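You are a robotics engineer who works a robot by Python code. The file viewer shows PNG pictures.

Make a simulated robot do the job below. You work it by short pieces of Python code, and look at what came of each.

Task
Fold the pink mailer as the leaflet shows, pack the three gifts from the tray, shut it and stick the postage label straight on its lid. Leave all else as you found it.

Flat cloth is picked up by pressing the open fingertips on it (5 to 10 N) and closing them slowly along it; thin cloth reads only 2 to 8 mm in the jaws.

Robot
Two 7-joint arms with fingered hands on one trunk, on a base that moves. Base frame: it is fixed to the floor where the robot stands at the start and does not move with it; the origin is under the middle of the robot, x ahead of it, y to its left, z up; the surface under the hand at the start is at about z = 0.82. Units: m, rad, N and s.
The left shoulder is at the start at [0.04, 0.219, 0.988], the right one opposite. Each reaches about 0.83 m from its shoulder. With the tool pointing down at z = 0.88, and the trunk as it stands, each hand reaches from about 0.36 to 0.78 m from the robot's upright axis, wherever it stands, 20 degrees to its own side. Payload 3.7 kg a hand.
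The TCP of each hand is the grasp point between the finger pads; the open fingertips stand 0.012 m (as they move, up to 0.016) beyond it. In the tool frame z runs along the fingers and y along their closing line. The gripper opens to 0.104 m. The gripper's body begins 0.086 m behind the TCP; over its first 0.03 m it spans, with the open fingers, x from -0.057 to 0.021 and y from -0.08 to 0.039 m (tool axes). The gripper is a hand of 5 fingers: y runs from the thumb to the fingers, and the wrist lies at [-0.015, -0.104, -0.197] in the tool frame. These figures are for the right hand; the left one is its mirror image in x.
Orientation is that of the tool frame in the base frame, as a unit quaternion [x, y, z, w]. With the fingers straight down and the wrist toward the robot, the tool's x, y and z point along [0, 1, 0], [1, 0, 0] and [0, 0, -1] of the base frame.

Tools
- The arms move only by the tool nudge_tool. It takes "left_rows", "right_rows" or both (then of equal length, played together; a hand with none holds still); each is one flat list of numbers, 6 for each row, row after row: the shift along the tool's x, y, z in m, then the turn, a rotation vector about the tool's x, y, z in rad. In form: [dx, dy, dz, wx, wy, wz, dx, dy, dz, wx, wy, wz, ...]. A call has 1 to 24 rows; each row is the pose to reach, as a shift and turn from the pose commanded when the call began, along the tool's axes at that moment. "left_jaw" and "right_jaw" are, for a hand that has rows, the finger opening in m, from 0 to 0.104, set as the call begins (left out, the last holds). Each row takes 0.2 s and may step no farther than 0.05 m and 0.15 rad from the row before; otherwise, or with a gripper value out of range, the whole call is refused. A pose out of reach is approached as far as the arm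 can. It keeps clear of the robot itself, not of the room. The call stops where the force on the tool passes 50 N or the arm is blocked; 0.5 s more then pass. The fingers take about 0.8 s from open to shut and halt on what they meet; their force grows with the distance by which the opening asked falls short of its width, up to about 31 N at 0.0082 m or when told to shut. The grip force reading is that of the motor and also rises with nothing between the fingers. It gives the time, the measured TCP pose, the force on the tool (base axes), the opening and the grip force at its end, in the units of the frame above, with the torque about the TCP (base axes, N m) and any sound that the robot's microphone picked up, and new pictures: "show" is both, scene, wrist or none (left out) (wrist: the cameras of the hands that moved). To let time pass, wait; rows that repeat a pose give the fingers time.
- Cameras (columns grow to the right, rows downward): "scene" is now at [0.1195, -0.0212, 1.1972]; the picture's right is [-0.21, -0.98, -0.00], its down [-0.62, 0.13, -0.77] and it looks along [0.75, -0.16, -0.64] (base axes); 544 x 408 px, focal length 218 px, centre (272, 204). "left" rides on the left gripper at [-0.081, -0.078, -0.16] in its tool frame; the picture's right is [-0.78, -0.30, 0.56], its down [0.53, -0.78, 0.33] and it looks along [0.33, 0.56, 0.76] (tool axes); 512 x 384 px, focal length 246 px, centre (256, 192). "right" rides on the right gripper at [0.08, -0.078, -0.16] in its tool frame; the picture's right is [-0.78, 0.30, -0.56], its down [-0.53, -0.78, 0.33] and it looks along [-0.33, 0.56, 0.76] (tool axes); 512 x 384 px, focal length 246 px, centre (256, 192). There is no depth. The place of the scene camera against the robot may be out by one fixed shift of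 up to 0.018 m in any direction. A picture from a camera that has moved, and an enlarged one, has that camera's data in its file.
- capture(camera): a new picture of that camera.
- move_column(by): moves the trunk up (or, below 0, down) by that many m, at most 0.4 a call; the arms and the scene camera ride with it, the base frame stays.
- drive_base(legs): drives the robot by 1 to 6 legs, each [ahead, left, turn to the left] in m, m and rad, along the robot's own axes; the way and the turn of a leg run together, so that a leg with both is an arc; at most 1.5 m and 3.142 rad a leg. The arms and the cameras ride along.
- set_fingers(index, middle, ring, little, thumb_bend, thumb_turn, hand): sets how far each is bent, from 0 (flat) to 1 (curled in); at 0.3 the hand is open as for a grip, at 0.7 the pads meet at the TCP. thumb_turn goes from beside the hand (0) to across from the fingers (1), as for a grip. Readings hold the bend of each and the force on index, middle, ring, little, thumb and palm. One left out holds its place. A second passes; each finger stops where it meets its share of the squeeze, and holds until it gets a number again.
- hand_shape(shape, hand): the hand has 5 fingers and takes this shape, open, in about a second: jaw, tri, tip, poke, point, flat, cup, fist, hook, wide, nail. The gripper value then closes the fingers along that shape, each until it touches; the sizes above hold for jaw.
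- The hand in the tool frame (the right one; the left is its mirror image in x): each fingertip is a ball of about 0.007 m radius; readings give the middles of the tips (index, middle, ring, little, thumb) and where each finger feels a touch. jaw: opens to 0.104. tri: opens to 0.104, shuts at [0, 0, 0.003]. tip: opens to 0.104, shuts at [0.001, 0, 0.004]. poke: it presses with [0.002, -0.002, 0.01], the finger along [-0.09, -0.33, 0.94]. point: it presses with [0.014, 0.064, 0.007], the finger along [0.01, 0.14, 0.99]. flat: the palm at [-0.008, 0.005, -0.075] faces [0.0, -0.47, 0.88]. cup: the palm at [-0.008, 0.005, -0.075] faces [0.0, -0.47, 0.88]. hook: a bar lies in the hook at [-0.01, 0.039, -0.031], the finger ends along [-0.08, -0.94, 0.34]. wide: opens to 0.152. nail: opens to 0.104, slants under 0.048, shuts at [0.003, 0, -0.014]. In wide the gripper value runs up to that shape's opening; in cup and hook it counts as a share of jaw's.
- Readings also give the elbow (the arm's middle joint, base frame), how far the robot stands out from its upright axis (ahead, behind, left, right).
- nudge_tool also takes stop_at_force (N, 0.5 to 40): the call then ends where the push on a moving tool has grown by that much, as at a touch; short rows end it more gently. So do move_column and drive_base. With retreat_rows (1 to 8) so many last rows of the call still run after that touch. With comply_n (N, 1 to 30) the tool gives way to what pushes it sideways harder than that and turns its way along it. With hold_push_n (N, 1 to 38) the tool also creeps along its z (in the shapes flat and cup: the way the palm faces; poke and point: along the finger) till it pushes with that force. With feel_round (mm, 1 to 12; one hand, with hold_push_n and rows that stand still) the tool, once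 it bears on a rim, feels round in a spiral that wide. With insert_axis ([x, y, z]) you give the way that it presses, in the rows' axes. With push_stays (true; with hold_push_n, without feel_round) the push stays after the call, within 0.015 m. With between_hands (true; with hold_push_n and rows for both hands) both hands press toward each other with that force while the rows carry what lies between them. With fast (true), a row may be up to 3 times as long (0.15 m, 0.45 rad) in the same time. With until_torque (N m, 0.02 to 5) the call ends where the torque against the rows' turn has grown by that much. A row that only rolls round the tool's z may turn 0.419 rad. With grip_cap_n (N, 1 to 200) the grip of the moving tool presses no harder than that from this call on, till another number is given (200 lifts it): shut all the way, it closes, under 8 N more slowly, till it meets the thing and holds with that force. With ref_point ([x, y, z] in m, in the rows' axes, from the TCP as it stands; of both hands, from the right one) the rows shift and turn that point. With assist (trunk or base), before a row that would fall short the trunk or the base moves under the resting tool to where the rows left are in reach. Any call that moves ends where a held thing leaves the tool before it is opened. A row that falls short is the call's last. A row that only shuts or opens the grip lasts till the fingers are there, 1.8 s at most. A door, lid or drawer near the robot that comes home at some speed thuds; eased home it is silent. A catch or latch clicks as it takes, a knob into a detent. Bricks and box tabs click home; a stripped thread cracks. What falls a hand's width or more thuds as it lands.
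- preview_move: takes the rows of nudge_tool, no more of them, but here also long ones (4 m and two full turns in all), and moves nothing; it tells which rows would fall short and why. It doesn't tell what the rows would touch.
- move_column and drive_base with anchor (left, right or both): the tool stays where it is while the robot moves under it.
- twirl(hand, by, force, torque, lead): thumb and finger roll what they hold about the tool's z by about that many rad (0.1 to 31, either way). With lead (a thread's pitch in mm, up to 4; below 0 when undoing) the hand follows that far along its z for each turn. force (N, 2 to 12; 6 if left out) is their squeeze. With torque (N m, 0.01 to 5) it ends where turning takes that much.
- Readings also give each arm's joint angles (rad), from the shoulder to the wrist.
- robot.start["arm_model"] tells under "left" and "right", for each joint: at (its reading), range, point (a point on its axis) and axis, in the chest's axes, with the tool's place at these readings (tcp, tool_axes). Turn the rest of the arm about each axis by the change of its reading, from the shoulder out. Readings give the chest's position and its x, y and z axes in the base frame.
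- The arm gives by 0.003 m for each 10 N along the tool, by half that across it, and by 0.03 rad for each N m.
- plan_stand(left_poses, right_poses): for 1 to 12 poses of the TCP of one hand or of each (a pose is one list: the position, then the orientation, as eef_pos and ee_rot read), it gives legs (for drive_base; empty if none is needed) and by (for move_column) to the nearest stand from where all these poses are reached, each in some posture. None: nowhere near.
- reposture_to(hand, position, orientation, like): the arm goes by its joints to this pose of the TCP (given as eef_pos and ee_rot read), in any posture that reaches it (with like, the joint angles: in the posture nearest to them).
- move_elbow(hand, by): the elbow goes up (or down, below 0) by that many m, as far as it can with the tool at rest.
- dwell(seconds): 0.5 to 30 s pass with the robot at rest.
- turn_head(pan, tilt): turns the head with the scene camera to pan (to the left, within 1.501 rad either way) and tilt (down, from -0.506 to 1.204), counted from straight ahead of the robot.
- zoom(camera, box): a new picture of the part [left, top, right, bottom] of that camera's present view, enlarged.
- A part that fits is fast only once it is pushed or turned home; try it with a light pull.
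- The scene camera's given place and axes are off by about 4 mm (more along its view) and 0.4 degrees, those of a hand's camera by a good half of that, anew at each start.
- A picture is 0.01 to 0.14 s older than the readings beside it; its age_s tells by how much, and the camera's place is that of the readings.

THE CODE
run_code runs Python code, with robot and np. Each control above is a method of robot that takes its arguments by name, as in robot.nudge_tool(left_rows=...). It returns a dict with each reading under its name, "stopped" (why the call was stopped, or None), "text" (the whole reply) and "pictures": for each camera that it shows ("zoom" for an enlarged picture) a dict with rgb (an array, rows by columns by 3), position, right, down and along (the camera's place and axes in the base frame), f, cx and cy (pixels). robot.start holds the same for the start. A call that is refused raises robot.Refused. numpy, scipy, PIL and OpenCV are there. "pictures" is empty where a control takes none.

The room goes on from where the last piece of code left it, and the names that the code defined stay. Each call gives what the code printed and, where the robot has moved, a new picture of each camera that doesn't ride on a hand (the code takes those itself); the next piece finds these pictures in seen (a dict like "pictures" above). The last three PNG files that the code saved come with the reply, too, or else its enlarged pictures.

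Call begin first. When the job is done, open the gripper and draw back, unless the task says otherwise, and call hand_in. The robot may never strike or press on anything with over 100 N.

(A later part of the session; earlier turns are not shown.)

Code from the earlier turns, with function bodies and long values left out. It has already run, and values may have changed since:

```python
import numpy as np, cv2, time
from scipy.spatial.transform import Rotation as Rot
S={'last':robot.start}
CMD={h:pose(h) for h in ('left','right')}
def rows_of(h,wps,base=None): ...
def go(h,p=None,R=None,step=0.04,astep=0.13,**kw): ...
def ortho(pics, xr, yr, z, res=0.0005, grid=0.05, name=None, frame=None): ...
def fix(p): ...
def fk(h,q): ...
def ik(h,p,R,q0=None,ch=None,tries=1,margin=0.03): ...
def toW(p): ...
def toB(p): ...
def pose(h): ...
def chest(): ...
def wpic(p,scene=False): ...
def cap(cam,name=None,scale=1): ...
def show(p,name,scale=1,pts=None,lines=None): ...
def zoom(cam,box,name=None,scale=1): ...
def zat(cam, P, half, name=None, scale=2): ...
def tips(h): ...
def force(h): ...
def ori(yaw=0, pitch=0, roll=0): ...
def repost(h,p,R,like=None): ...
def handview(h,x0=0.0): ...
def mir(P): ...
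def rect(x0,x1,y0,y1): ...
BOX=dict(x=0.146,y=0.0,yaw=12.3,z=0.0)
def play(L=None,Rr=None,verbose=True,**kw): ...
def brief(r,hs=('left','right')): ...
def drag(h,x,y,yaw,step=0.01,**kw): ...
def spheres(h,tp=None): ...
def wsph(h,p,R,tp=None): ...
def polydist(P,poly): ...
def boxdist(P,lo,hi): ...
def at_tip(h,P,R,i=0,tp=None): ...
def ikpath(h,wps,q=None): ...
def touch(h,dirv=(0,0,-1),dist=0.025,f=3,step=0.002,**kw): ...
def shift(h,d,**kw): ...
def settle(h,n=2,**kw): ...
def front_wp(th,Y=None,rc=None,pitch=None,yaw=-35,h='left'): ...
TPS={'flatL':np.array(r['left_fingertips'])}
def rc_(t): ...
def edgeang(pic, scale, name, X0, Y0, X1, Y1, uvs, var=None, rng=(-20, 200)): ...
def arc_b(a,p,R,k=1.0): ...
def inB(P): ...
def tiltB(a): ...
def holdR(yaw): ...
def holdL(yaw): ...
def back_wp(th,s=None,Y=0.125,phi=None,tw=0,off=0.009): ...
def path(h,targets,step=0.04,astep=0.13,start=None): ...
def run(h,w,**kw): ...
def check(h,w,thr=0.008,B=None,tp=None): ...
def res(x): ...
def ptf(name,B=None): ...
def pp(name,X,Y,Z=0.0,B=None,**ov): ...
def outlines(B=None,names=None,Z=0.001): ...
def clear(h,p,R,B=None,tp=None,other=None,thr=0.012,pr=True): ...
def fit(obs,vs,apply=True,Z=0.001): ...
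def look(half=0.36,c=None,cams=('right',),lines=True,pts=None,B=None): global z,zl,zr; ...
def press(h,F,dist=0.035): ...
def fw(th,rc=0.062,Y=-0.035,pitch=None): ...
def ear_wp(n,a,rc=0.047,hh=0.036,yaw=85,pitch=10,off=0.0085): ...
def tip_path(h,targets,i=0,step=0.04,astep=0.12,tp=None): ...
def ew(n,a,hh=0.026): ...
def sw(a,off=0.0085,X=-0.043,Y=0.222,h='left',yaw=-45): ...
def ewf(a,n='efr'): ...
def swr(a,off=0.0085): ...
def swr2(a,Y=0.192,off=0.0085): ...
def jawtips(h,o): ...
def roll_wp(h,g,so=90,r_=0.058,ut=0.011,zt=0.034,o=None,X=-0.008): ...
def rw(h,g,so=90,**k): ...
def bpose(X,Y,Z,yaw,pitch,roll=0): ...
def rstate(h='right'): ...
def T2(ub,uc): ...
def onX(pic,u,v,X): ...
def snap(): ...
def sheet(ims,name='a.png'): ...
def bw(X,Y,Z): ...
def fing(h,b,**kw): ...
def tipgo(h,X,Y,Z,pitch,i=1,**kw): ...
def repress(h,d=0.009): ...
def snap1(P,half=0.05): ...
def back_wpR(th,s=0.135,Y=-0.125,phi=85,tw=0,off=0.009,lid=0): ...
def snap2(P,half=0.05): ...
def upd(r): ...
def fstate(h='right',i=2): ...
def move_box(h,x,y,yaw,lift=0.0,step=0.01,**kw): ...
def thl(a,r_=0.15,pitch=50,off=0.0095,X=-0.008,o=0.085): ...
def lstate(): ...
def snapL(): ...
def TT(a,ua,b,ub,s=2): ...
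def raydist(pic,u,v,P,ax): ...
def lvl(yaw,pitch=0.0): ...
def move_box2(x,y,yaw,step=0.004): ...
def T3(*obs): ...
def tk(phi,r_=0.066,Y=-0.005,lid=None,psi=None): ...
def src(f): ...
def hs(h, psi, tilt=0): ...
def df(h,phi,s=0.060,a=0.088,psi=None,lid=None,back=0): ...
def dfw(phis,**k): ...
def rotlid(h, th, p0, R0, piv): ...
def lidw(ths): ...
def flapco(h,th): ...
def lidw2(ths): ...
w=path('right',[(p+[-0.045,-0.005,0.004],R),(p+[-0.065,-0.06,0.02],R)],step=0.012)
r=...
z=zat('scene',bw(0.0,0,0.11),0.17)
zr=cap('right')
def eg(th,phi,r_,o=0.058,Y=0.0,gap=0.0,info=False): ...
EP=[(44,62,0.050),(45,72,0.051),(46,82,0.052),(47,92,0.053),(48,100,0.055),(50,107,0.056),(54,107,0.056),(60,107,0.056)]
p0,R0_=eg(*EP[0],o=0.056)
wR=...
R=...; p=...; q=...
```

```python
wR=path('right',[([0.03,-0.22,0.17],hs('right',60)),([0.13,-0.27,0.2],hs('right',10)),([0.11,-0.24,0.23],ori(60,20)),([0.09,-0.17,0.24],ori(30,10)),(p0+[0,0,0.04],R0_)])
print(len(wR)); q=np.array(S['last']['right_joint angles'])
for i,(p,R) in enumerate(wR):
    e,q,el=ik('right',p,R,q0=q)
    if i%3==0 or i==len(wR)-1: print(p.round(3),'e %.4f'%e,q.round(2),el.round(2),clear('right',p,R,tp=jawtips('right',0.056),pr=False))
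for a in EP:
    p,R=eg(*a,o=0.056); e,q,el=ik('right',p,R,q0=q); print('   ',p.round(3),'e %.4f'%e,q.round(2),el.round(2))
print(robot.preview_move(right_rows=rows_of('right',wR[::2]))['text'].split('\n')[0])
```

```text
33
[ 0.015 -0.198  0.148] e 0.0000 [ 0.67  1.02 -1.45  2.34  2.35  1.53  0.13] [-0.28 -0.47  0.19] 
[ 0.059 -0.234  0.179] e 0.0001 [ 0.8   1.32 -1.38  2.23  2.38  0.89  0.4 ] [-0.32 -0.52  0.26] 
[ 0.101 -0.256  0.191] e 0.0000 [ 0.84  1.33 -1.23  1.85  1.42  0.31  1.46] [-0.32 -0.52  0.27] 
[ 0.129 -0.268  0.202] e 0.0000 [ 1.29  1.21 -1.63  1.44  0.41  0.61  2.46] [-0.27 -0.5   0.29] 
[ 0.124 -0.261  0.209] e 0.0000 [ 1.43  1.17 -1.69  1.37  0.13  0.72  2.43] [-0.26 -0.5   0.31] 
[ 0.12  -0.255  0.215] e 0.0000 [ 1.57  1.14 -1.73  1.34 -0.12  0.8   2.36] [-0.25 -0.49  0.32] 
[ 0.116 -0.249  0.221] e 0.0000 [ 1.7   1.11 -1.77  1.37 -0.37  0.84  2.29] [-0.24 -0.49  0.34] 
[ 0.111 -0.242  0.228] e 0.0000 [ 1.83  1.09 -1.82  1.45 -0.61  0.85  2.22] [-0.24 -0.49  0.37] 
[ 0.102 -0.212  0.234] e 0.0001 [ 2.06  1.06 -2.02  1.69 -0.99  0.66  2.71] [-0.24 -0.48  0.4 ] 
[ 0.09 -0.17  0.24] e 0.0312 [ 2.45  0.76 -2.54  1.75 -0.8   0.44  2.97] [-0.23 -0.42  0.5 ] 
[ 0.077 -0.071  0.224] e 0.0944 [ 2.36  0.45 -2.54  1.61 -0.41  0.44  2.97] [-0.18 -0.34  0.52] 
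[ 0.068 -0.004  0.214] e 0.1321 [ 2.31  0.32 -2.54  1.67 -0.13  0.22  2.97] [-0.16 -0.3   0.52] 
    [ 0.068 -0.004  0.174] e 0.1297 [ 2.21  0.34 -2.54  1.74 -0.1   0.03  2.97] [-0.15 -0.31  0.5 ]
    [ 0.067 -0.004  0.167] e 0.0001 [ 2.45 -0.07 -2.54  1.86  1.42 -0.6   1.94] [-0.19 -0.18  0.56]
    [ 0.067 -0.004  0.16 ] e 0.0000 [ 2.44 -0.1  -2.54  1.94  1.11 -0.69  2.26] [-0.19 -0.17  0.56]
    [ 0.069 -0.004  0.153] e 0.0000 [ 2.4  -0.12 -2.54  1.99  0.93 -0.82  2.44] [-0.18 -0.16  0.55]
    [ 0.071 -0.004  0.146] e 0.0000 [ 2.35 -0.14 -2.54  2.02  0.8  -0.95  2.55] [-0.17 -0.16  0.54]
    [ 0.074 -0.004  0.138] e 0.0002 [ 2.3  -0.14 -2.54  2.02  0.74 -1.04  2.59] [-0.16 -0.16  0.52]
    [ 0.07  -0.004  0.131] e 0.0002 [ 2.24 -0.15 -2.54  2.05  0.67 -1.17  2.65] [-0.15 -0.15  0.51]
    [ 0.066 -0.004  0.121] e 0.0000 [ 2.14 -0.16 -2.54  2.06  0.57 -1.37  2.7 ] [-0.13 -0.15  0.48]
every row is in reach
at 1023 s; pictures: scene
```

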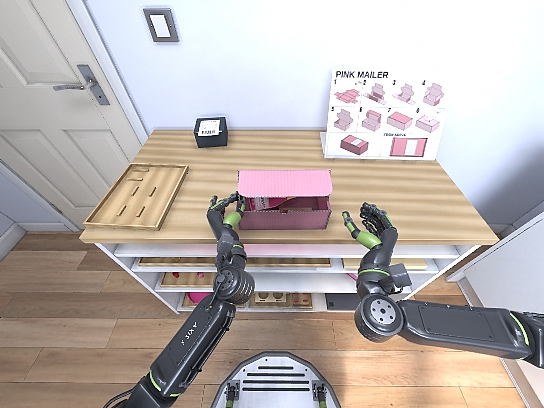

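```python
w=path('right',[([0.03,-0.22,0.15],hs('right',60)),([0.15,-0.27,0.165],hs('right',0))])
check('right',w,tp=jawtips('right',0.056))
r=run('right',w+[w[-1]],right_jaw=0.056,grip_cap_n=20); brief(r,['left']); print(r['right_joint angles'])
q=np.array(r['right_joint angles'])
wR=path('right',[([0.11,-0.24,0.22],ori(70,20)),([0.09,-0.17,0.24],ori(35,10)),(p0+[0,0,0.04],R0_)])
for i,(p,R) in enumerate(wR):
    e,q,el=ik('right',p,R,q0=q)
    if i%3==0 or i==len(wR)-1: print(p.round(3),'e %.4f'%e,q.round(2),el.round(2),clear('right',p,R,tp=jawtips('right',0.056),pr=False))
for a in EP:
    p,R=eg(*a,o=0.056); e,q,el=ik('right',p,R,q0=q); print('   ',p.round(3),'e %.4f'%e,q.round(2),el.round(2))
```

```text
every row is in reach
t=1026.3 stop=
 right p=[ 0.151  -0.2696  0.1642] F=[ 0.  -0.4 -0.6] open=0.0547 ff=[0.0, 0.0, 0.1, 0.1, 0.0, 0.1] idx=[ 0.1863 -0.2666  0.1703]
t=1026.3 stop=
 left p=[0.0612 0.1099 0.1063] F=[-0.3  1.1  1.8] open=0.0015 ff=[5.9, 3.1, 0.0, 0.1, 7.7, 0.0] idx=[0.0682 0.1118 0.1123]
[1.328, 1.009, -1.824, 1.103, 0.489, 0.929, 2.541]
[ 0.147 -0.268  0.169] e 0.0000 [ 1.36  1.   -1.83  1.07  0.42  0.97  2.5 ] [-0.21 -0.47  0.28] 
[ 0.139 -0.261  0.181] e 0.0000 [ 1.46  0.97 -1.86  1.02  0.23  1.06  2.35] [-0.2  -0.46  0.3 ] 
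[ 0.13  -0.255  0.192] e 0.0000 [ 1.58  0.96 -1.88  1.04  0.03  1.09  2.2 ] [-0.2  -0.46  0.33] 
[ 0.121 -0.249  0.204] e 0.0000 [ 1.72  0.97 -1.9   1.13 -0.18  1.07  2.06] [-0.2  -0.47  0.35] 
[ 0.113 -0.242  0.216] e 0.0000 [ 1.85  0.99 -1.94  1.28 -0.39  1.02  1.95] [-0.21 -0.47  0.37] 
[ 0.102 -0.212  0.228] e 0.0002 [ 2.1   1.02 -2.12  1.6  -0.7   0.7   2.37] [-0.24 -0.47  0.41] 
[ 0.09 -0.17  0.24] e 0.0175 [ 2.46  0.76 -2.54  1.78 -0.84  0.43  2.97] [-0.23 -0.43  0.5 ] 
[ 0.077 -0.071  0.224] e 0.0890 [ 2.36  0.45 -2.54  1.62 -0.43  0.44  2.97] [-0.18 -0.34  0.52] 
[ 0.068 -0.004  0.214] e 0.1324 [ 2.31  0.32 -2.54  1.68 -0.13  0.21  2.97] [-0.16 -0.3   0.52] 
    [ 0.068 -0.004  0.174] e 0.1300 [ 2.22  0.34 -2.54  1.77 -0.08 -0.01  2.97] [-0.15 -0.31  0.5 ]
    [ 0.067 -0.004  0.167] e 0.0000 [ 2.46 -0.08 -2.54  1.86  1.41 -0.6   1.95] [-0.19 -0.18  0.56]
    [ 0.067 -0.004  0.16 ] e 0.0000 [ 2.44 -0.1  -2.54  1.94  1.11 -0.7   2.26] [-0.18 -0.17  0.56]
    [ 0.069 -0.004  0.153] e 0.0000 [ 2.4  -0.12 -2.54  1.99  0.93 -0.82  2.44] [-0.18 -0.16  0.55]
    [ 0.071 -0.004  0.146] e 0.0000 [ 2.35 -0.14 -2.54  2.02  0.8  -0.95  2.56] [-0.17 -0.16  0.54]
    [ 0.074 -0.004  0.138] e 0.0002 [ 2.3  -0.14 -2.54  2.03  0.74 -1.04  2.6 ] [-0.16 -0.16  0.53]
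    [ 0.07  -0.004  0.131] e 0.0002 [ 2.25 -0.16 -2.54  2.05  0.67 -1.17  2.66] [-0.15 -0.15  0.51]
    [ 0.066 -0.004  0.121] e 0.0000 [ 2.14 -0.17 -2.54  2.07  0.57 -1.38  2.71] [-0.13 -0.15  0.48]
at 1026 s; pictures: scene
```

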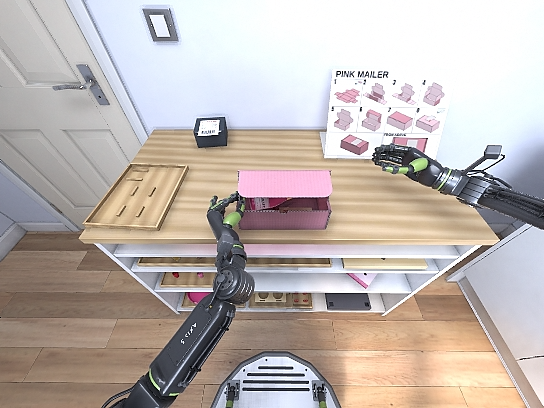

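```python
q=np.array(S['last']['right_joint angles'])
wR=path('right',[([0.14,-0.26,0.2],hs('right',10)),([0.07,-0.21,0.25],ori(20,50)),([0.07,-0.1,0.24],ori(5,35)),([0.07,-0.03,0.225],ori(0,15)),(p0+[0,0,0.035],R0_)])
print(len(wR))
for i,(p,R) in enumerate(wR):
    e,q,el=ik('right',p,R,q0=q)
    if i%3==0 or i==len(wR)-1: print(p.round(3),'e %.4f'%e,q.round(2),el.round(2),clear('right',p,R,tp=jawtips('right',0.056),pr=False))
for a in EP:
    p,R=eg(*a,o=0.056); e,q,el=ik('right',p,R,q0=q); print('   ',p.round(3),'e %.4f'%e,q.round(2),el.round(2))
print(robot.preview_move(right_rows=rows_of('right',wR[1::2]))['text'].split('\n')[0])
```

```text
24
[ 0.145 -0.265  0.182] e 0.0000 [ 1.35  1.1  -1.79  1.3   0.54  0.74  2.48] [-0.24 -0.49  0.29] 
[ 0.129 -0.252  0.208] e 0.0000 [ 1.36  1.25 -1.69  1.61  0.57  0.41  2.19] [-0.28 -0.51  0.3 ] 
[ 0.113 -0.241  0.219] e 0.0002 [ 1.3   1.33 -1.52  1.82  0.57  0.14  1.85] [-0.31 -0.52  0.31] 
[ 0.097 -0.229  0.231] e 0.0001 [ 0.93  1.36 -1.04  2.02  0.42 -0.15  1.62] [-0.32 -0.52  0.29] 
[ 0.081 -0.218  0.242] e 0.0000 [ 0.87  1.36 -0.94  2.2   0.15 -0.41  1.53] [-0.33 -0.52  0.29] 
[ 0.07  -0.173  0.247] e 0.0000 [ 1.01  1.16 -1.01  2.37  0.19 -0.93  1.24] [-0.27 -0.5   0.26] 
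[ 0.07  -0.077  0.235] e 0.0001 [ 1.23  0.58 -1.09  2.22  0.36 -1.68  1.19] [-0.14 -0.37  0.25] 
[ 0.069 -0.021  0.22 ] e 0.0000 [ 1.32  0.31 -1.05  1.91  0.62 -1.87  1.17] [-0.1  -0.29  0.26] 
[ 0.068 -0.004  0.209] e 0.0000 [ 1.33  0.22 -1.01  1.72  0.76 -1.91  1.12] [-0.09 -0.27  0.27] 
    [ 0.068 -0.004  0.174] e 0.0000 [ 1.27  0.25 -1.05  1.75  0.72 -1.86  1.14] [-0.1  -0.27  0.25]
    [ 0.067 -0.004  0.167] e 0.0000 [ 1.24  0.28 -1.11  1.86  0.59 -1.82  1.2 ] [-0.1  -0.28  0.24]
    [ 0.067 -0.004  0.16 ] e 0.0000 [ 1.21  0.31 -1.17  1.95  0.45 -1.78  1.26] [-0.11 -0.29  0.23]
    [ 0.069 -0.004  0.153] e 0.0000 [ 1.18  0.33 -1.23  1.99  0.33 -1.75  1.3 ] [-0.11 -0.3   0.22]
    [ 0.071 -0.004  0.146] e 0.0000 [ 1.16  0.35 -1.29  2.02  0.21 -1.72  1.34] [-0.12 -0.3   0.21]
    [ 0.074 -0.004  0.138] e 0.0000 [ 1.14  0.36 -1.33  2.03  0.13 -1.7   1.36] [-0.12 -0.31  0.21]
    [ 0.07  -0.004  0.131] e 0.0000 [ 1.12  0.37 -1.39  2.05  0.02 -1.69  1.4 ] [-0.12 -0.31  0.2 ]
    [ 0.066 -0.004  0.121] e 0.0000 [ 1.08  0.38 -1.47  2.07 -0.15 -1.68  1.46] [-0.13 -0.31  0.19]
every row is in reach
at 1026 s; pictures: scene
```

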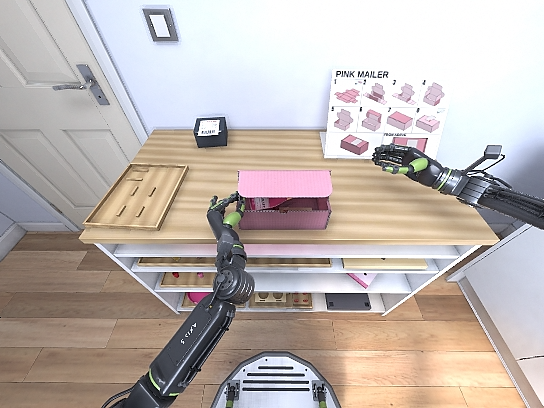

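```python
r=run('right',wR); r=settle('right',2); brief(r,['left']); print(r['right_joint angles'])
z=zat('scene',bw(0.0,0,0.11),0.19); show(z,'a.png',2,lines=outlines())
zr=cap('right'); show(zr,'b.png',2,lines=outlines()); zl=cap('left'); show(zl,'c.png',2,lines=outlines())
```

```text
t=1032.3 stop=
 right p=[ 0.0663 -0.0049  0.2092] F=[-1.   1.6  0.2] open=0.0547 ff=[0.1, 0.0, 0.0, 0.0, 0.0, 0.0] idx=[0.1013 0.0014 0.2044]
t=1032.8 stop=
 right p=[ 0.0663 -0.0053  0.2091] F=[ 0.1 -0.3  0.3] open=0.0547 ff=[0.0, 0.1, 0.0, 0.0, 0.0, 0.0] idx=[0.1014 0.001  0.2043]
t=1032.8 stop=
 left p=[0.0615 0.1103 0.106 ] F=[-0.2 -0.9 -0.1] open=0.0015 ff=[4.9, 2.6, 0.0, 0.0, 8.3, 0.1] idx=[0.0685 0.1123 0.112 ]
[1.45, 0.291, -1.138, 1.737, 0.908, -1.815, 1.211]
at 1033 s; pictures: scene, a.png, b.png, c.png
```

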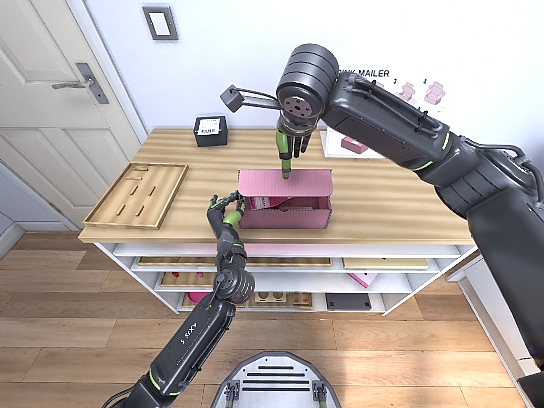

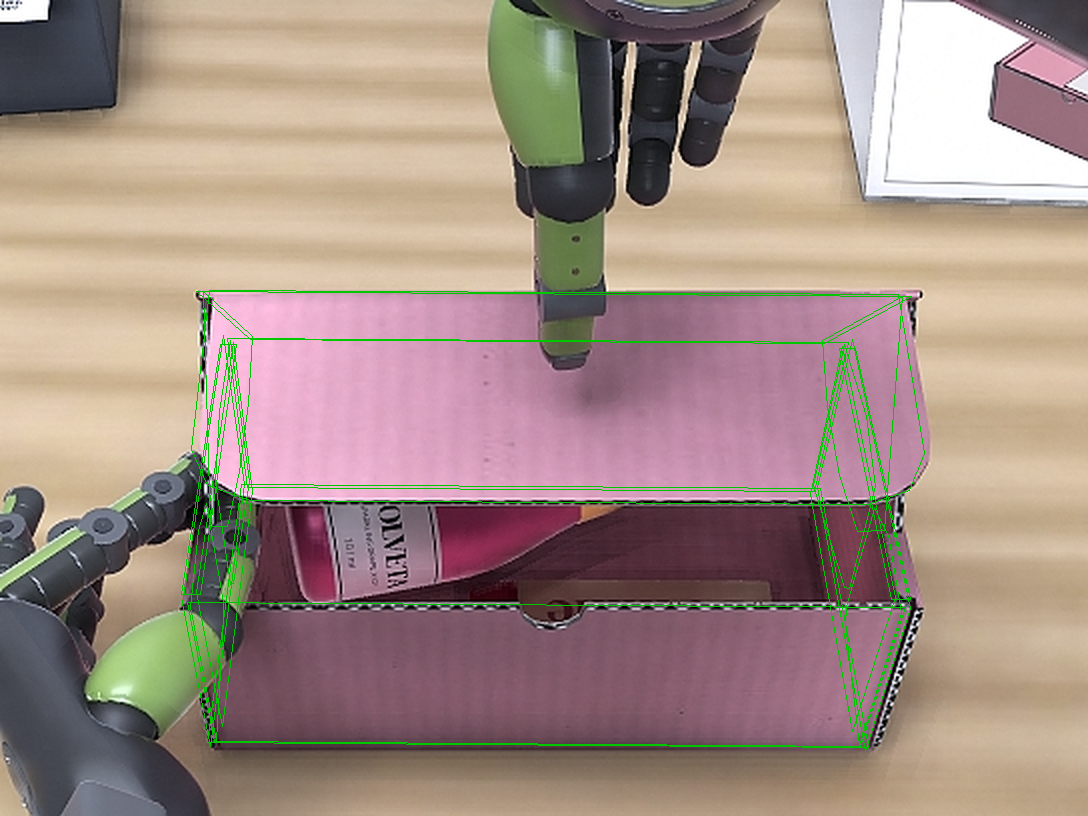

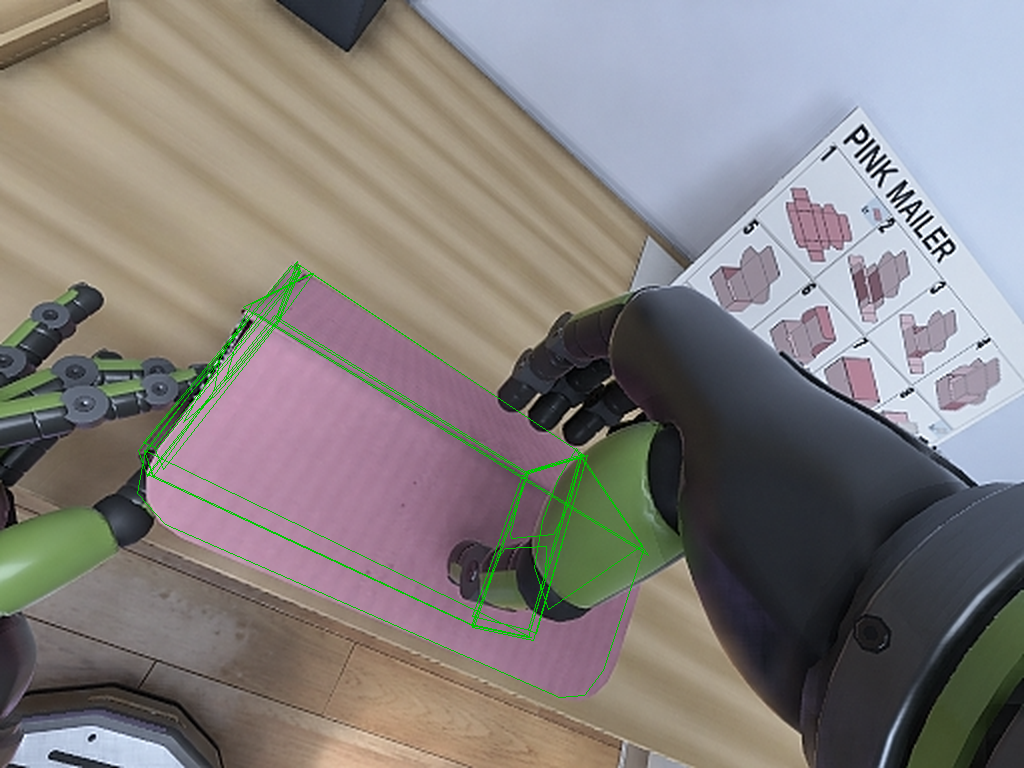

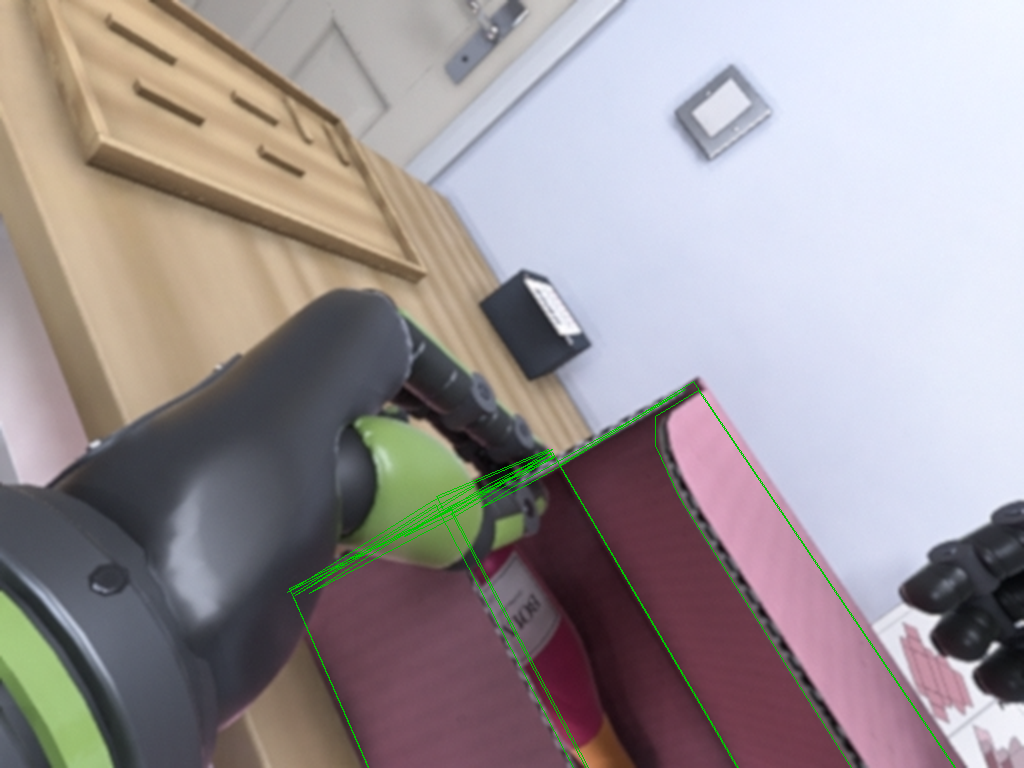

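```python
O=0.0547
print(np.array(S['last']['right_fingertips']).round(4), jawtips('right',O).round(4))
p1,R1=eg(43.5,61,0.049,o=O,info=True)
r=go('right',p1+[0,0,0.008],R1,step=0.01); r=settle('right',1)
print(inB(tips('right')).round(4))
r=go('right',p1,R1,step=0.002); r=settle('right',2); brief(r,['left'])
print(inB(tips('right')).round(4), r.get('right_touch'))
```

```text
[[ 0.0061  0.0353  0.003 ]
 [-0.0112  0.0355  0.0041]
 [-0.028   0.0359 -0.0003]
 [-0.0418  0.0386 -0.0114]
 [ 0.0001 -0.0361  0.0035]] [[ 0.006   0.0344  0.004 ]
 [-0.011   0.0344  0.004 ]
 [-0.027   0.0354  0.    ]
 [-0.043   0.0374 -0.013 ]
 [ 0.     -0.0352  0.003 ]]
th 44 phi 61 r 0.049 d 0.020 pitch -3.8 tip [-0.0948  0.1584] thumb [-0.0686  0.1735] fing [0.0006 0.168 ]
t=1034.0 stop=
 right p=[ 0.0687 -0.0052  0.1857] F=[0.7 1.  0. ] open=0.0547 ff=[0.0, 0.0, 0.1, 0.0, 0.1, 0.1] idx=[0.1038 0.0011 0.1806]
t=1034.2 stop=
 right p=[ 0.0687 -0.0053  0.1858] F=[ 0.2 -0.6  0.9] open=0.0547 ff=[0.1, 0.1, 0.0, 0.0, 0.0, 0.0] idx=[0.1037 0.001  0.1807]
[[ 0.0015  0.0054  0.1792]
 [ 0.0018 -0.0119  0.178 ]
 [ 0.0025 -0.0287  0.1823]
 [ 0.006  -0.0425  0.1931]
 [-0.0697 -0.001   0.183 ]]
t=1035.7 stop=
 right p=[ 0.0695 -0.0043  0.177 ] F=[ 1.2 -0.2  1.9] open=0.0551 ff=[0.1, 0.0, 0.1, 0.1, 1.2, 0.0] idx=[0.1045 0.002  0.1719]
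t=1036.2 stop=
 right p=[ 0.0696 -0.0044  0.1769] F=[ 0.2 -0.4  2.1] open=0.0554 ff=[0.0, 0.0, 0.0, 0.0, 1.2, 0.0] idx=[0.1046 0.0019 0.1718]
t=1036.2 stop=
 left p=[0.0615 0.1103 0.1059] F=[-0.6 -1.6  0.8] open=0.0015 ff=[4.8, 2.6, 0.1, 0.0, 8.2, 0.1] idx=[0.0685 0.1122 0.1119]
[[ 0.0024  0.0063  0.1703]
 [ 0.0026 -0.011   0.1691]
 [ 0.0034 -0.0278  0.1734]
 [ 0.0068 -0.0417  0.1842]
 [-0.0689 -0.0001  0.1741]] [None, None, None, None, [-0.0011, -0.0348, 0.0094]]
at 1036 s; pictures: scene
```

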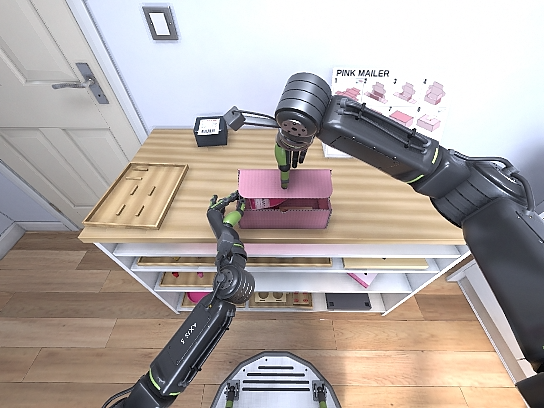

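```python
O=0.0568
r=settle('left',5,left_jaw=0.04); brief(r,['right'])
print(inB(tips('left')).round(4))
p,R=CMD['left']
w=path('left',[(p+[-0.05,0.005,0.003],R),(p+[-0.068,0.06,0.015],R)],step=0.012)
check('left',w,thr=0.004,B=dict(BOX,tuck=62))
if not r['bad']:
    r=run('left',w); brief(r,['right'])
def hsd(h,psi,t): # handshake, fingers dipping by t degrees
    sg=1 if h=='left' else -1
    return hs(h,psi)@Rot.from_rotvec([0,sg*np.radians(t),0]).as_matrix()
print(hsd('left',0,30).round(2))
z=zat('scene',bw(0.0,0,0.11),0.19); show(z,'a.png',2,lines=outlines())
zl=cap('left'); show(zl,'c.png',2,lines=outlines())
```

```text
t=1038.7 stop=
 left p=[0.0626 0.1105 0.1066] F=[ 0.4 -0.1  1.1] open=0.0409 ff=[0.1, 0.0, 0.0, 0.0, 0.0, 0.1] idx=[0.0775 0.1338 0.1125]
t=1038.7 stop=
 right p=[ 0.069  -0.0046  0.1763] F=[-0.5  0.2  0.7] open=0.0556 ff=[0.1, 0.0, 0.0, 0.0, 0.6, 0.0] idx=[0.104  0.0017 0.171 ]
[[-0.0248  0.1382  0.111 ]
 [-0.0247  0.1388  0.0943]
 [-0.0268  0.1431  0.0775]
 [-0.0381  0.1468  0.0621]
 [-0.048   0.0881  0.1057]]
every row is in reach
t=1041.4 stop=
 left p=[-0.0049  0.1711  0.1204] F=[-0.1  0.5  0.7] open=0.0407 ff=[0.0, 0.0, 0.0, 0.0, 0.0, 0.1] idx=[0.01   0.1944 0.1263]
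t=1041.4 stop=
 right p=[ 0.0693 -0.0044  0.1762] F=[0.4 0.3 1.1] open=0.0556 ff=[0.1, 0.0, 0.1, 0.0, 0.8, 0.0] idx=[0.1042 0.0019 0.1709]
[[ 0.    1.   -0.  ]
 [ 0.5  -0.   -0.87]
 [-0.87  0.   -0.5 ]]
at 1041 s; pictures: scene, a.png, c.png
```

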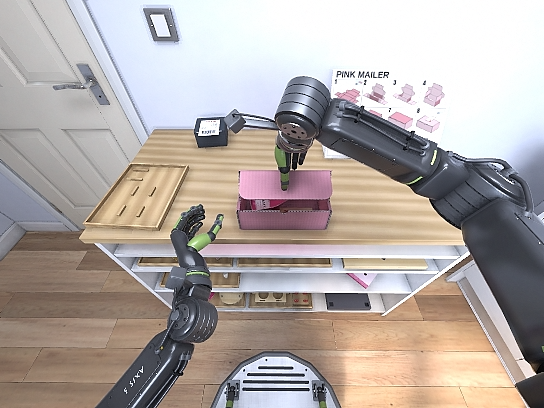

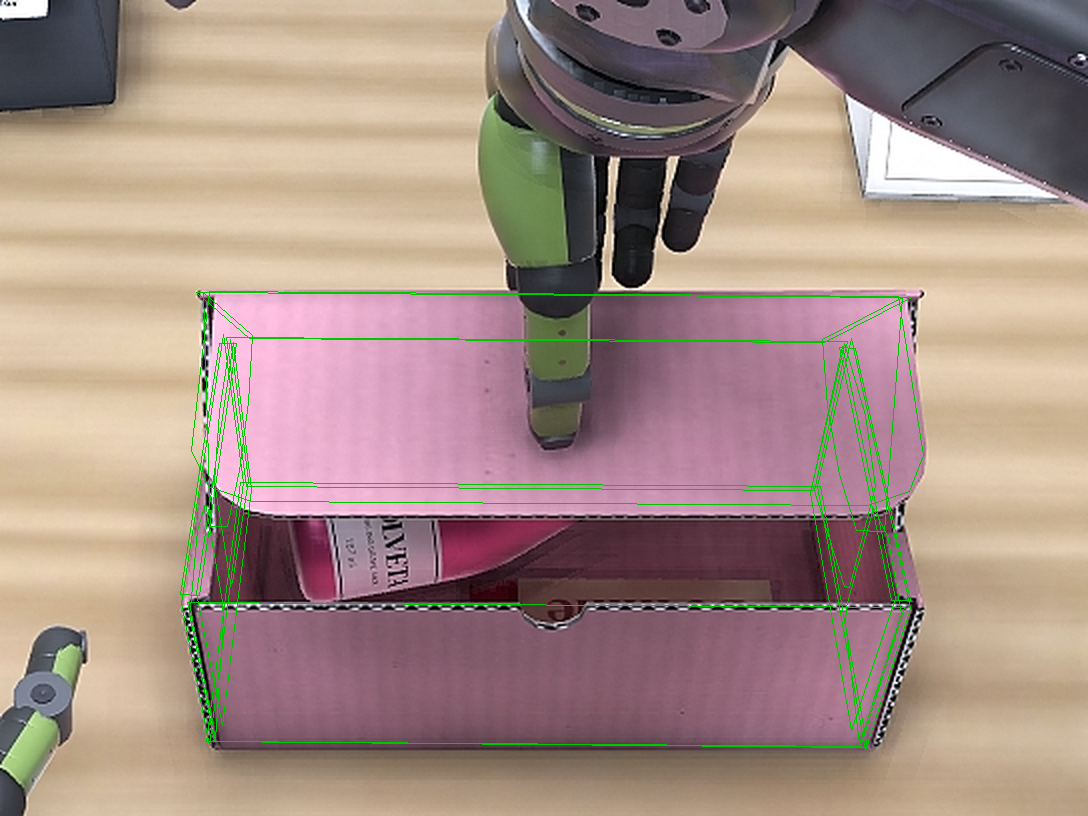

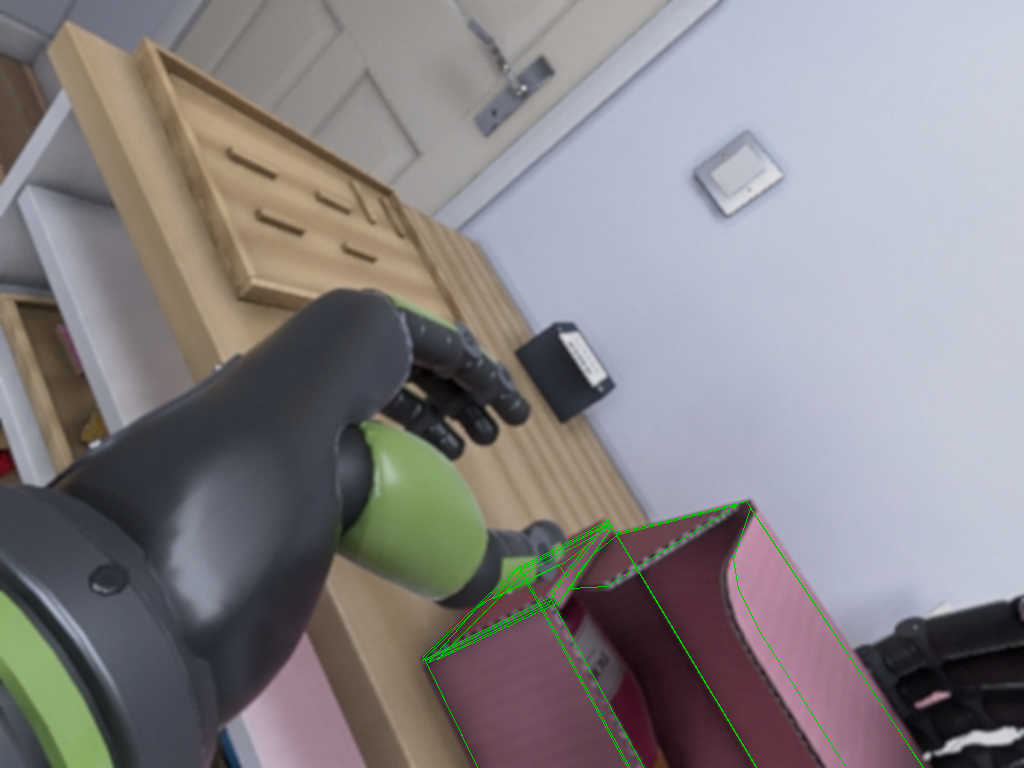

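```python
BOX.update(tuck=63)
Rh=hsd('left',0,30)
w=path('left',[([0.03,0.22,0.13],hs('left',55)),([0.102,0.20,0.11],Rh)])
check('left',w)
r=run('left',w+[w[-1]]); print(r['left_joint angles'])
if not r['bad']:
    r=upd(robot.hand_shape(shape='wide',hand='left')); r=settle('left',3,left_jaw=0.152); brief(r,['right'])
    print(np.array(r['left_fingertips']).round(4)); print(inB(tips('left')).round(4))
z=zat('scene',bw(0.0,0.05,0.08),0.25); show(z,'a.png',2,lines=outlines())
zl=cap('left'); show(zl,'c.png',2,lines=outlines())
```

```text
every row is in reach
t=1045.3 stop=
 left p=[0.1011 0.1997 0.1117] F=[ 1.1  0.  -0.1] open=0.0407 ff=[0.1, 0.0, 0.0, 0.0, 0.0, 0.0] idx=[0.1285 0.1932 0.1148]
[1.635, 1.077, -2.096, 1.649, 0.129, 0.276, 2.539]
t=1046.9 stop=
 left p=[0.1011 0.1998 0.1117] F=[ 0.6  0.7 -0.1] open=0.1518 ff=[0.0, 0.0, 0.0, 0.1, 0.1, 0.1] idx=[0.1847 0.2088 0.1243]
t=1046.9 stop=
 right p=[ 0.0694 -0.0043  0.1752] F=[-1.1  0.8  1.4] open=0.0560 ff=[0.2, 0.0, 0.1, 0.1, 1.4, 0.1] idx=[0.1044 0.002  0.1699]
[[-0.0062  0.0835 -0.0143]
 [ 0.0114  0.0827 -0.0128]
 [ 0.0278  0.0829 -0.0169]
 [ 0.0458  0.0763 -0.0354]
 [-0.0006 -0.0841 -0.0147]]
[[ 0.0823  0.2132  0.1228]
 [ 0.0816  0.2208  0.1069]
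 [ 0.0818  0.2326  0.0948]
 [ 0.0753  0.2577  0.0886]
 [-0.0853  0.2168  0.1181]]
at 1047 s; pictures: scene, a.png, c.png
```

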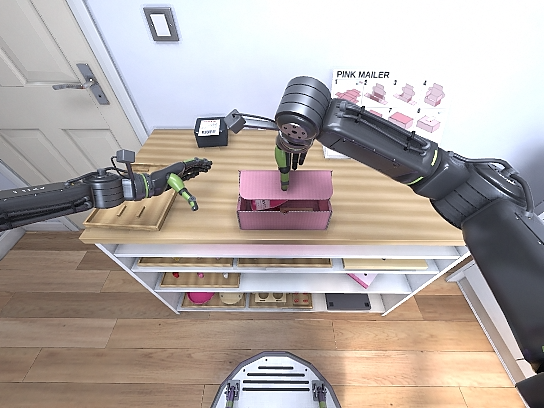

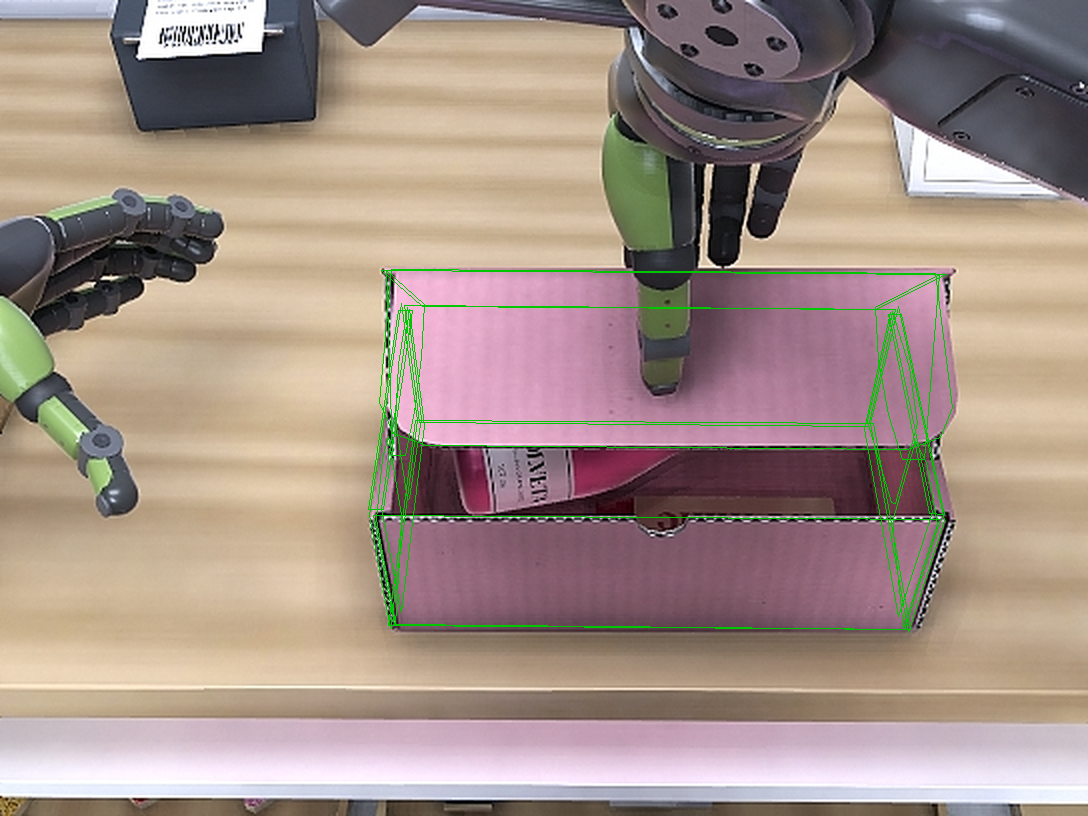

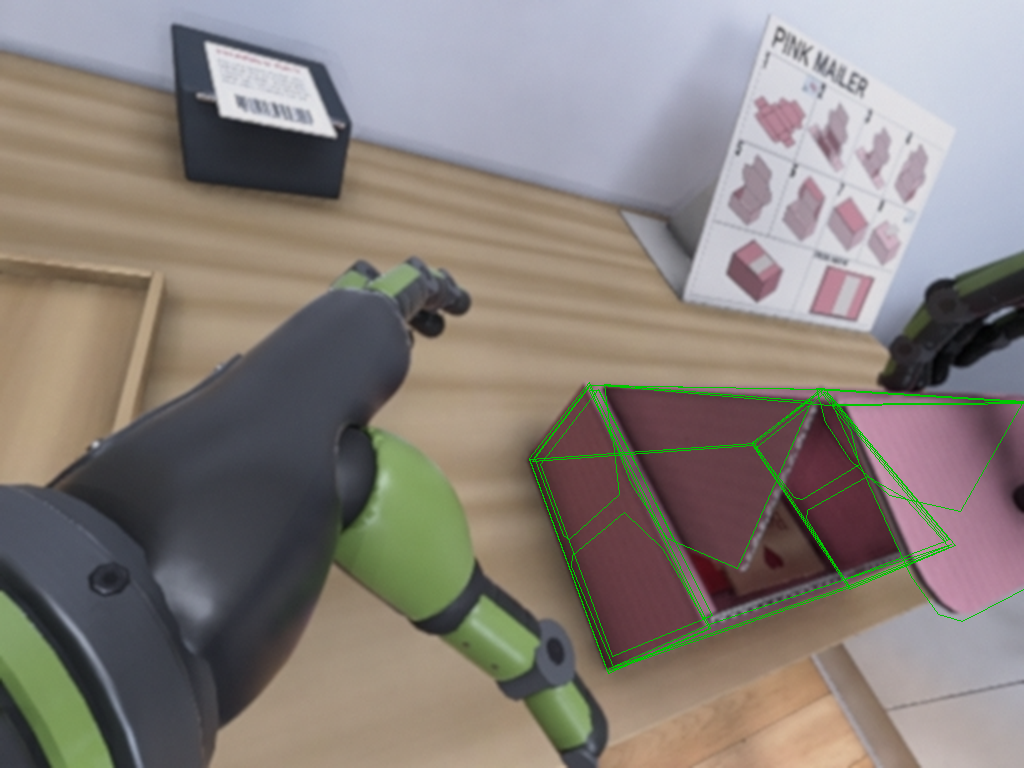

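```python
TPS['wideL']=np.array(S['last']['left_fingertips'])
Rb_=hsd('left',-20,28)
def bst(dx,Y=0.084,z_=0.056): return at_tip('left',bw(0.0685+0.007+dx,Y,z_),Rb_,0,TPS['wideL'])
w=path('left',[(bst(0.012,0.17,0.09)),bst(0.010,0.13,0.06),bst(0.010)],step=0.02)
for p,R in w[-4:]+[bst(0.0)]:
    print(inB(p+TPS['wideL']@R.T).round(3).tolist(),clear('left',p,R,tp=TPS['wideL'],pr=False))
print(robot.preview_move(left_rows=rows_of('left',w))['text'].split('\n')[0])
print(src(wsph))
```

```text
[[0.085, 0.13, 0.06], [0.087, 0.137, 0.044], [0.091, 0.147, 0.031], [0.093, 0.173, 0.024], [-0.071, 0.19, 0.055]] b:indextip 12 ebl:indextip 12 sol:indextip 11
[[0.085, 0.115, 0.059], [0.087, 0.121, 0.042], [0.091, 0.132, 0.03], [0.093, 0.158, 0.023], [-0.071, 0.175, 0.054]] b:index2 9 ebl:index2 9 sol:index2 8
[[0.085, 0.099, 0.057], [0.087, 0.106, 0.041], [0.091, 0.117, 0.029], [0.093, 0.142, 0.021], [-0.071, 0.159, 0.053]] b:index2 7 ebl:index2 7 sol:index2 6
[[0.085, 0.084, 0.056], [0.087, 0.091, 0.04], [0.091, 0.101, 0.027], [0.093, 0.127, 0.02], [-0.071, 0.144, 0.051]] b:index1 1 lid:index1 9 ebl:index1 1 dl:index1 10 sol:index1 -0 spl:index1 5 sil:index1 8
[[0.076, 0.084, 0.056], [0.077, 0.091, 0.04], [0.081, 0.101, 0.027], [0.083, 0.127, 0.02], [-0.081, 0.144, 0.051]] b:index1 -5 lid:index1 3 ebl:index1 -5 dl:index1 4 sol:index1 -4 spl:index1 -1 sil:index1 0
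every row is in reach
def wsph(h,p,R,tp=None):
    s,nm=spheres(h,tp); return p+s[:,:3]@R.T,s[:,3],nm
at 1047 s; pictures: scene
```

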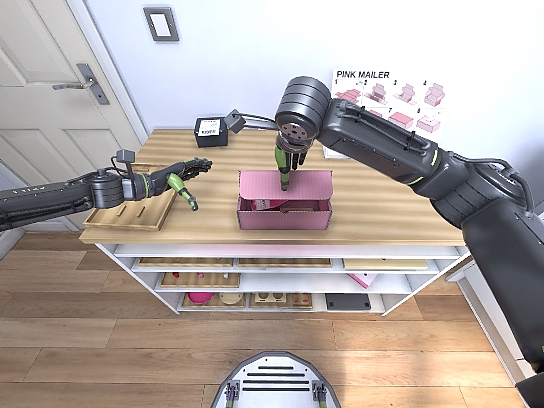

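```python
w=path('left',[(bst(0.014,0.17,0.09)),bst(0.014,0.13,0.06),bst(0.012,0.088)],step=0.02)
r=run('left',w+[w[-1]]); brief(r,['right']); print(inB(tips('left')).round(4), r.get('left_touch'))
z=zat('scene',bw(0.0,0.05,0.08),0.22); show(z,'a.png',2,lines=outlines())
zr=cap('right'); show(zr,'b.png',2); zl=cap('left'); show(zl,'c.png',2,lines=outlines())
```

```text
t=1049.3 stop=
 left p=[0.1058 0.1004 0.0455] F=[0.1 0.1 0.3] open=0.1518 ff=[0.0, 0.1, 0.0, 0.1, 0.1, 0.0] idx=[0.1876 0.081  0.0579]
t=1049.3 stop=
 right p=[ 0.0694 -0.0043  0.1752] F=[0.3 0.5 0.5] open=0.0563 ff=[0.1, 0.1, 0.0, 0.1, 1.3, 0.0] idx=[0.1044 0.002  0.1699]
[[ 0.0853  0.0854  0.0564]
 [ 0.087   0.0922  0.0401]
 [ 0.091   0.1028  0.0276]
 [ 0.0933  0.1283  0.0203]
 [-0.0712  0.1454  0.0512]] None
at 1049 s; pictures: scene, a.png, b.png, c.png
```

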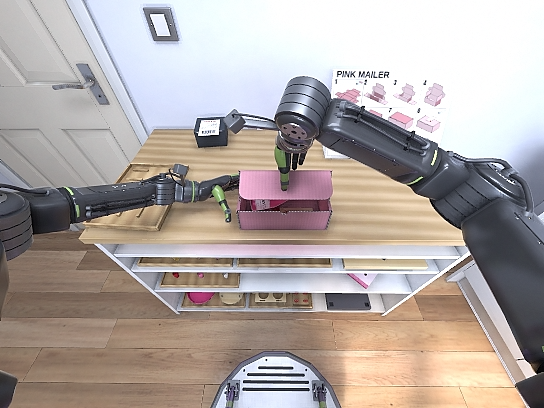

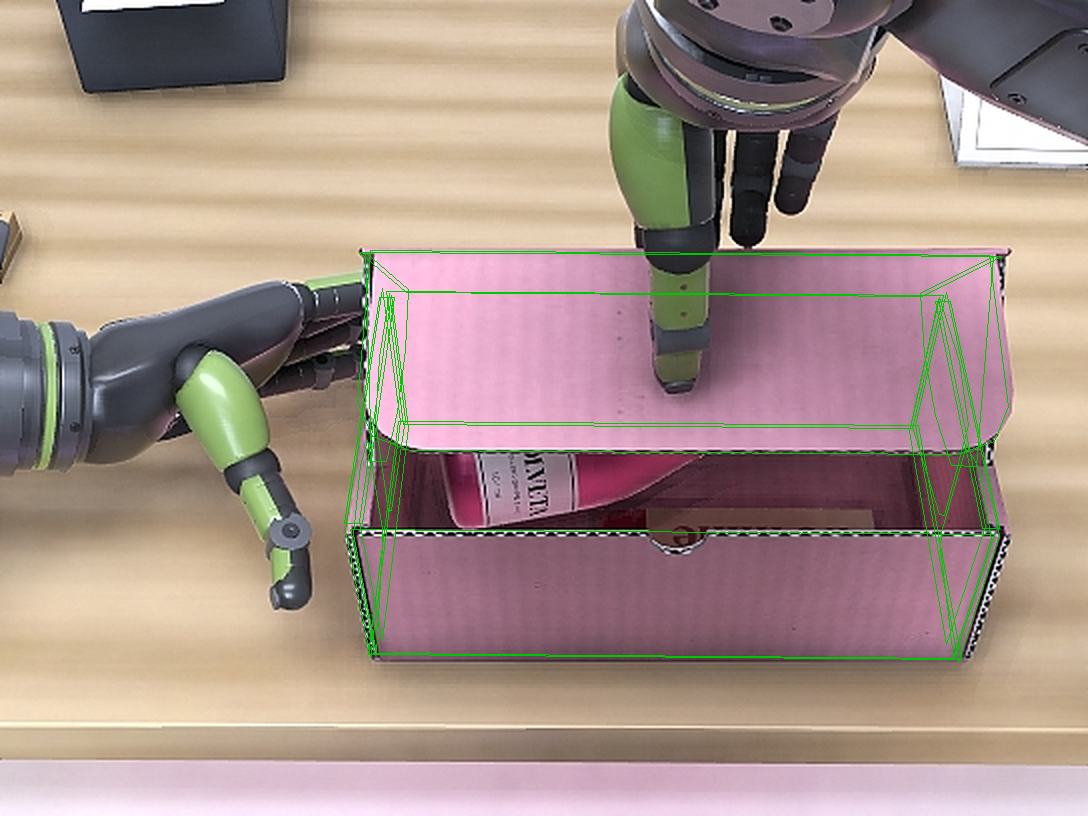

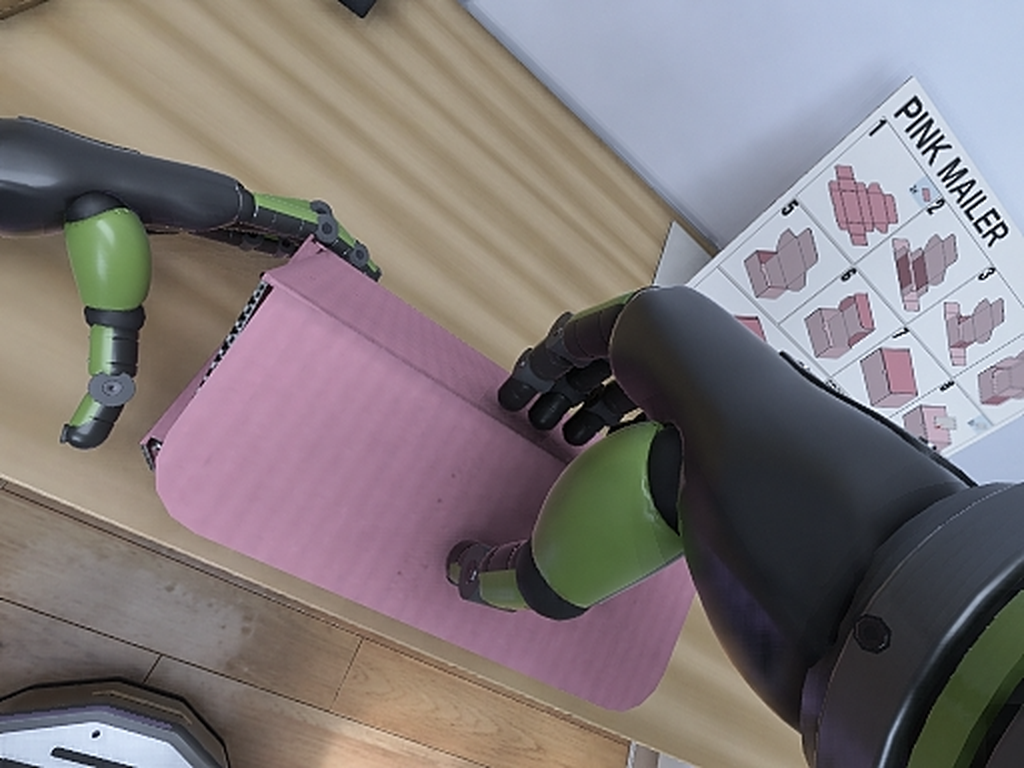

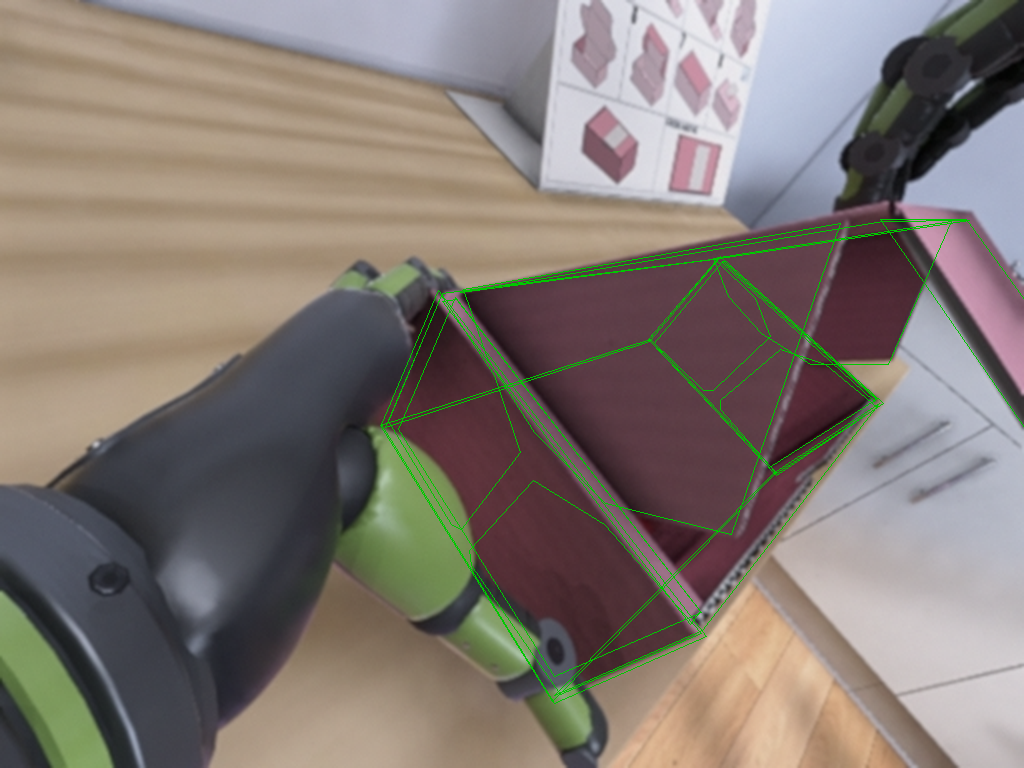

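```python
r=shift('left',[0,-0.006,0],step=0.003,verbose=False)
for k in range(7):
    r=shift('left',[-0.002,0,0],verbose=False); r=settle('left',1,verbose=False)
    ff=r['left_finger forces']; print(inB(tips('left')[:2]).round(4).tolist(),ff,r.get('left_touch'))
    if max(ff)>0.25 or r['bad']: break
```

```text
[[0.0835, 0.0807, 0.0553], [0.0866, 0.0881, 0.0395]] [2.8, 0.0, 0.0, 0.0, 0.0, 0.1] [[-0.0121, 0.0519, -0.0538], None, None, None, None]
at 1052 s; pictures: scene
```

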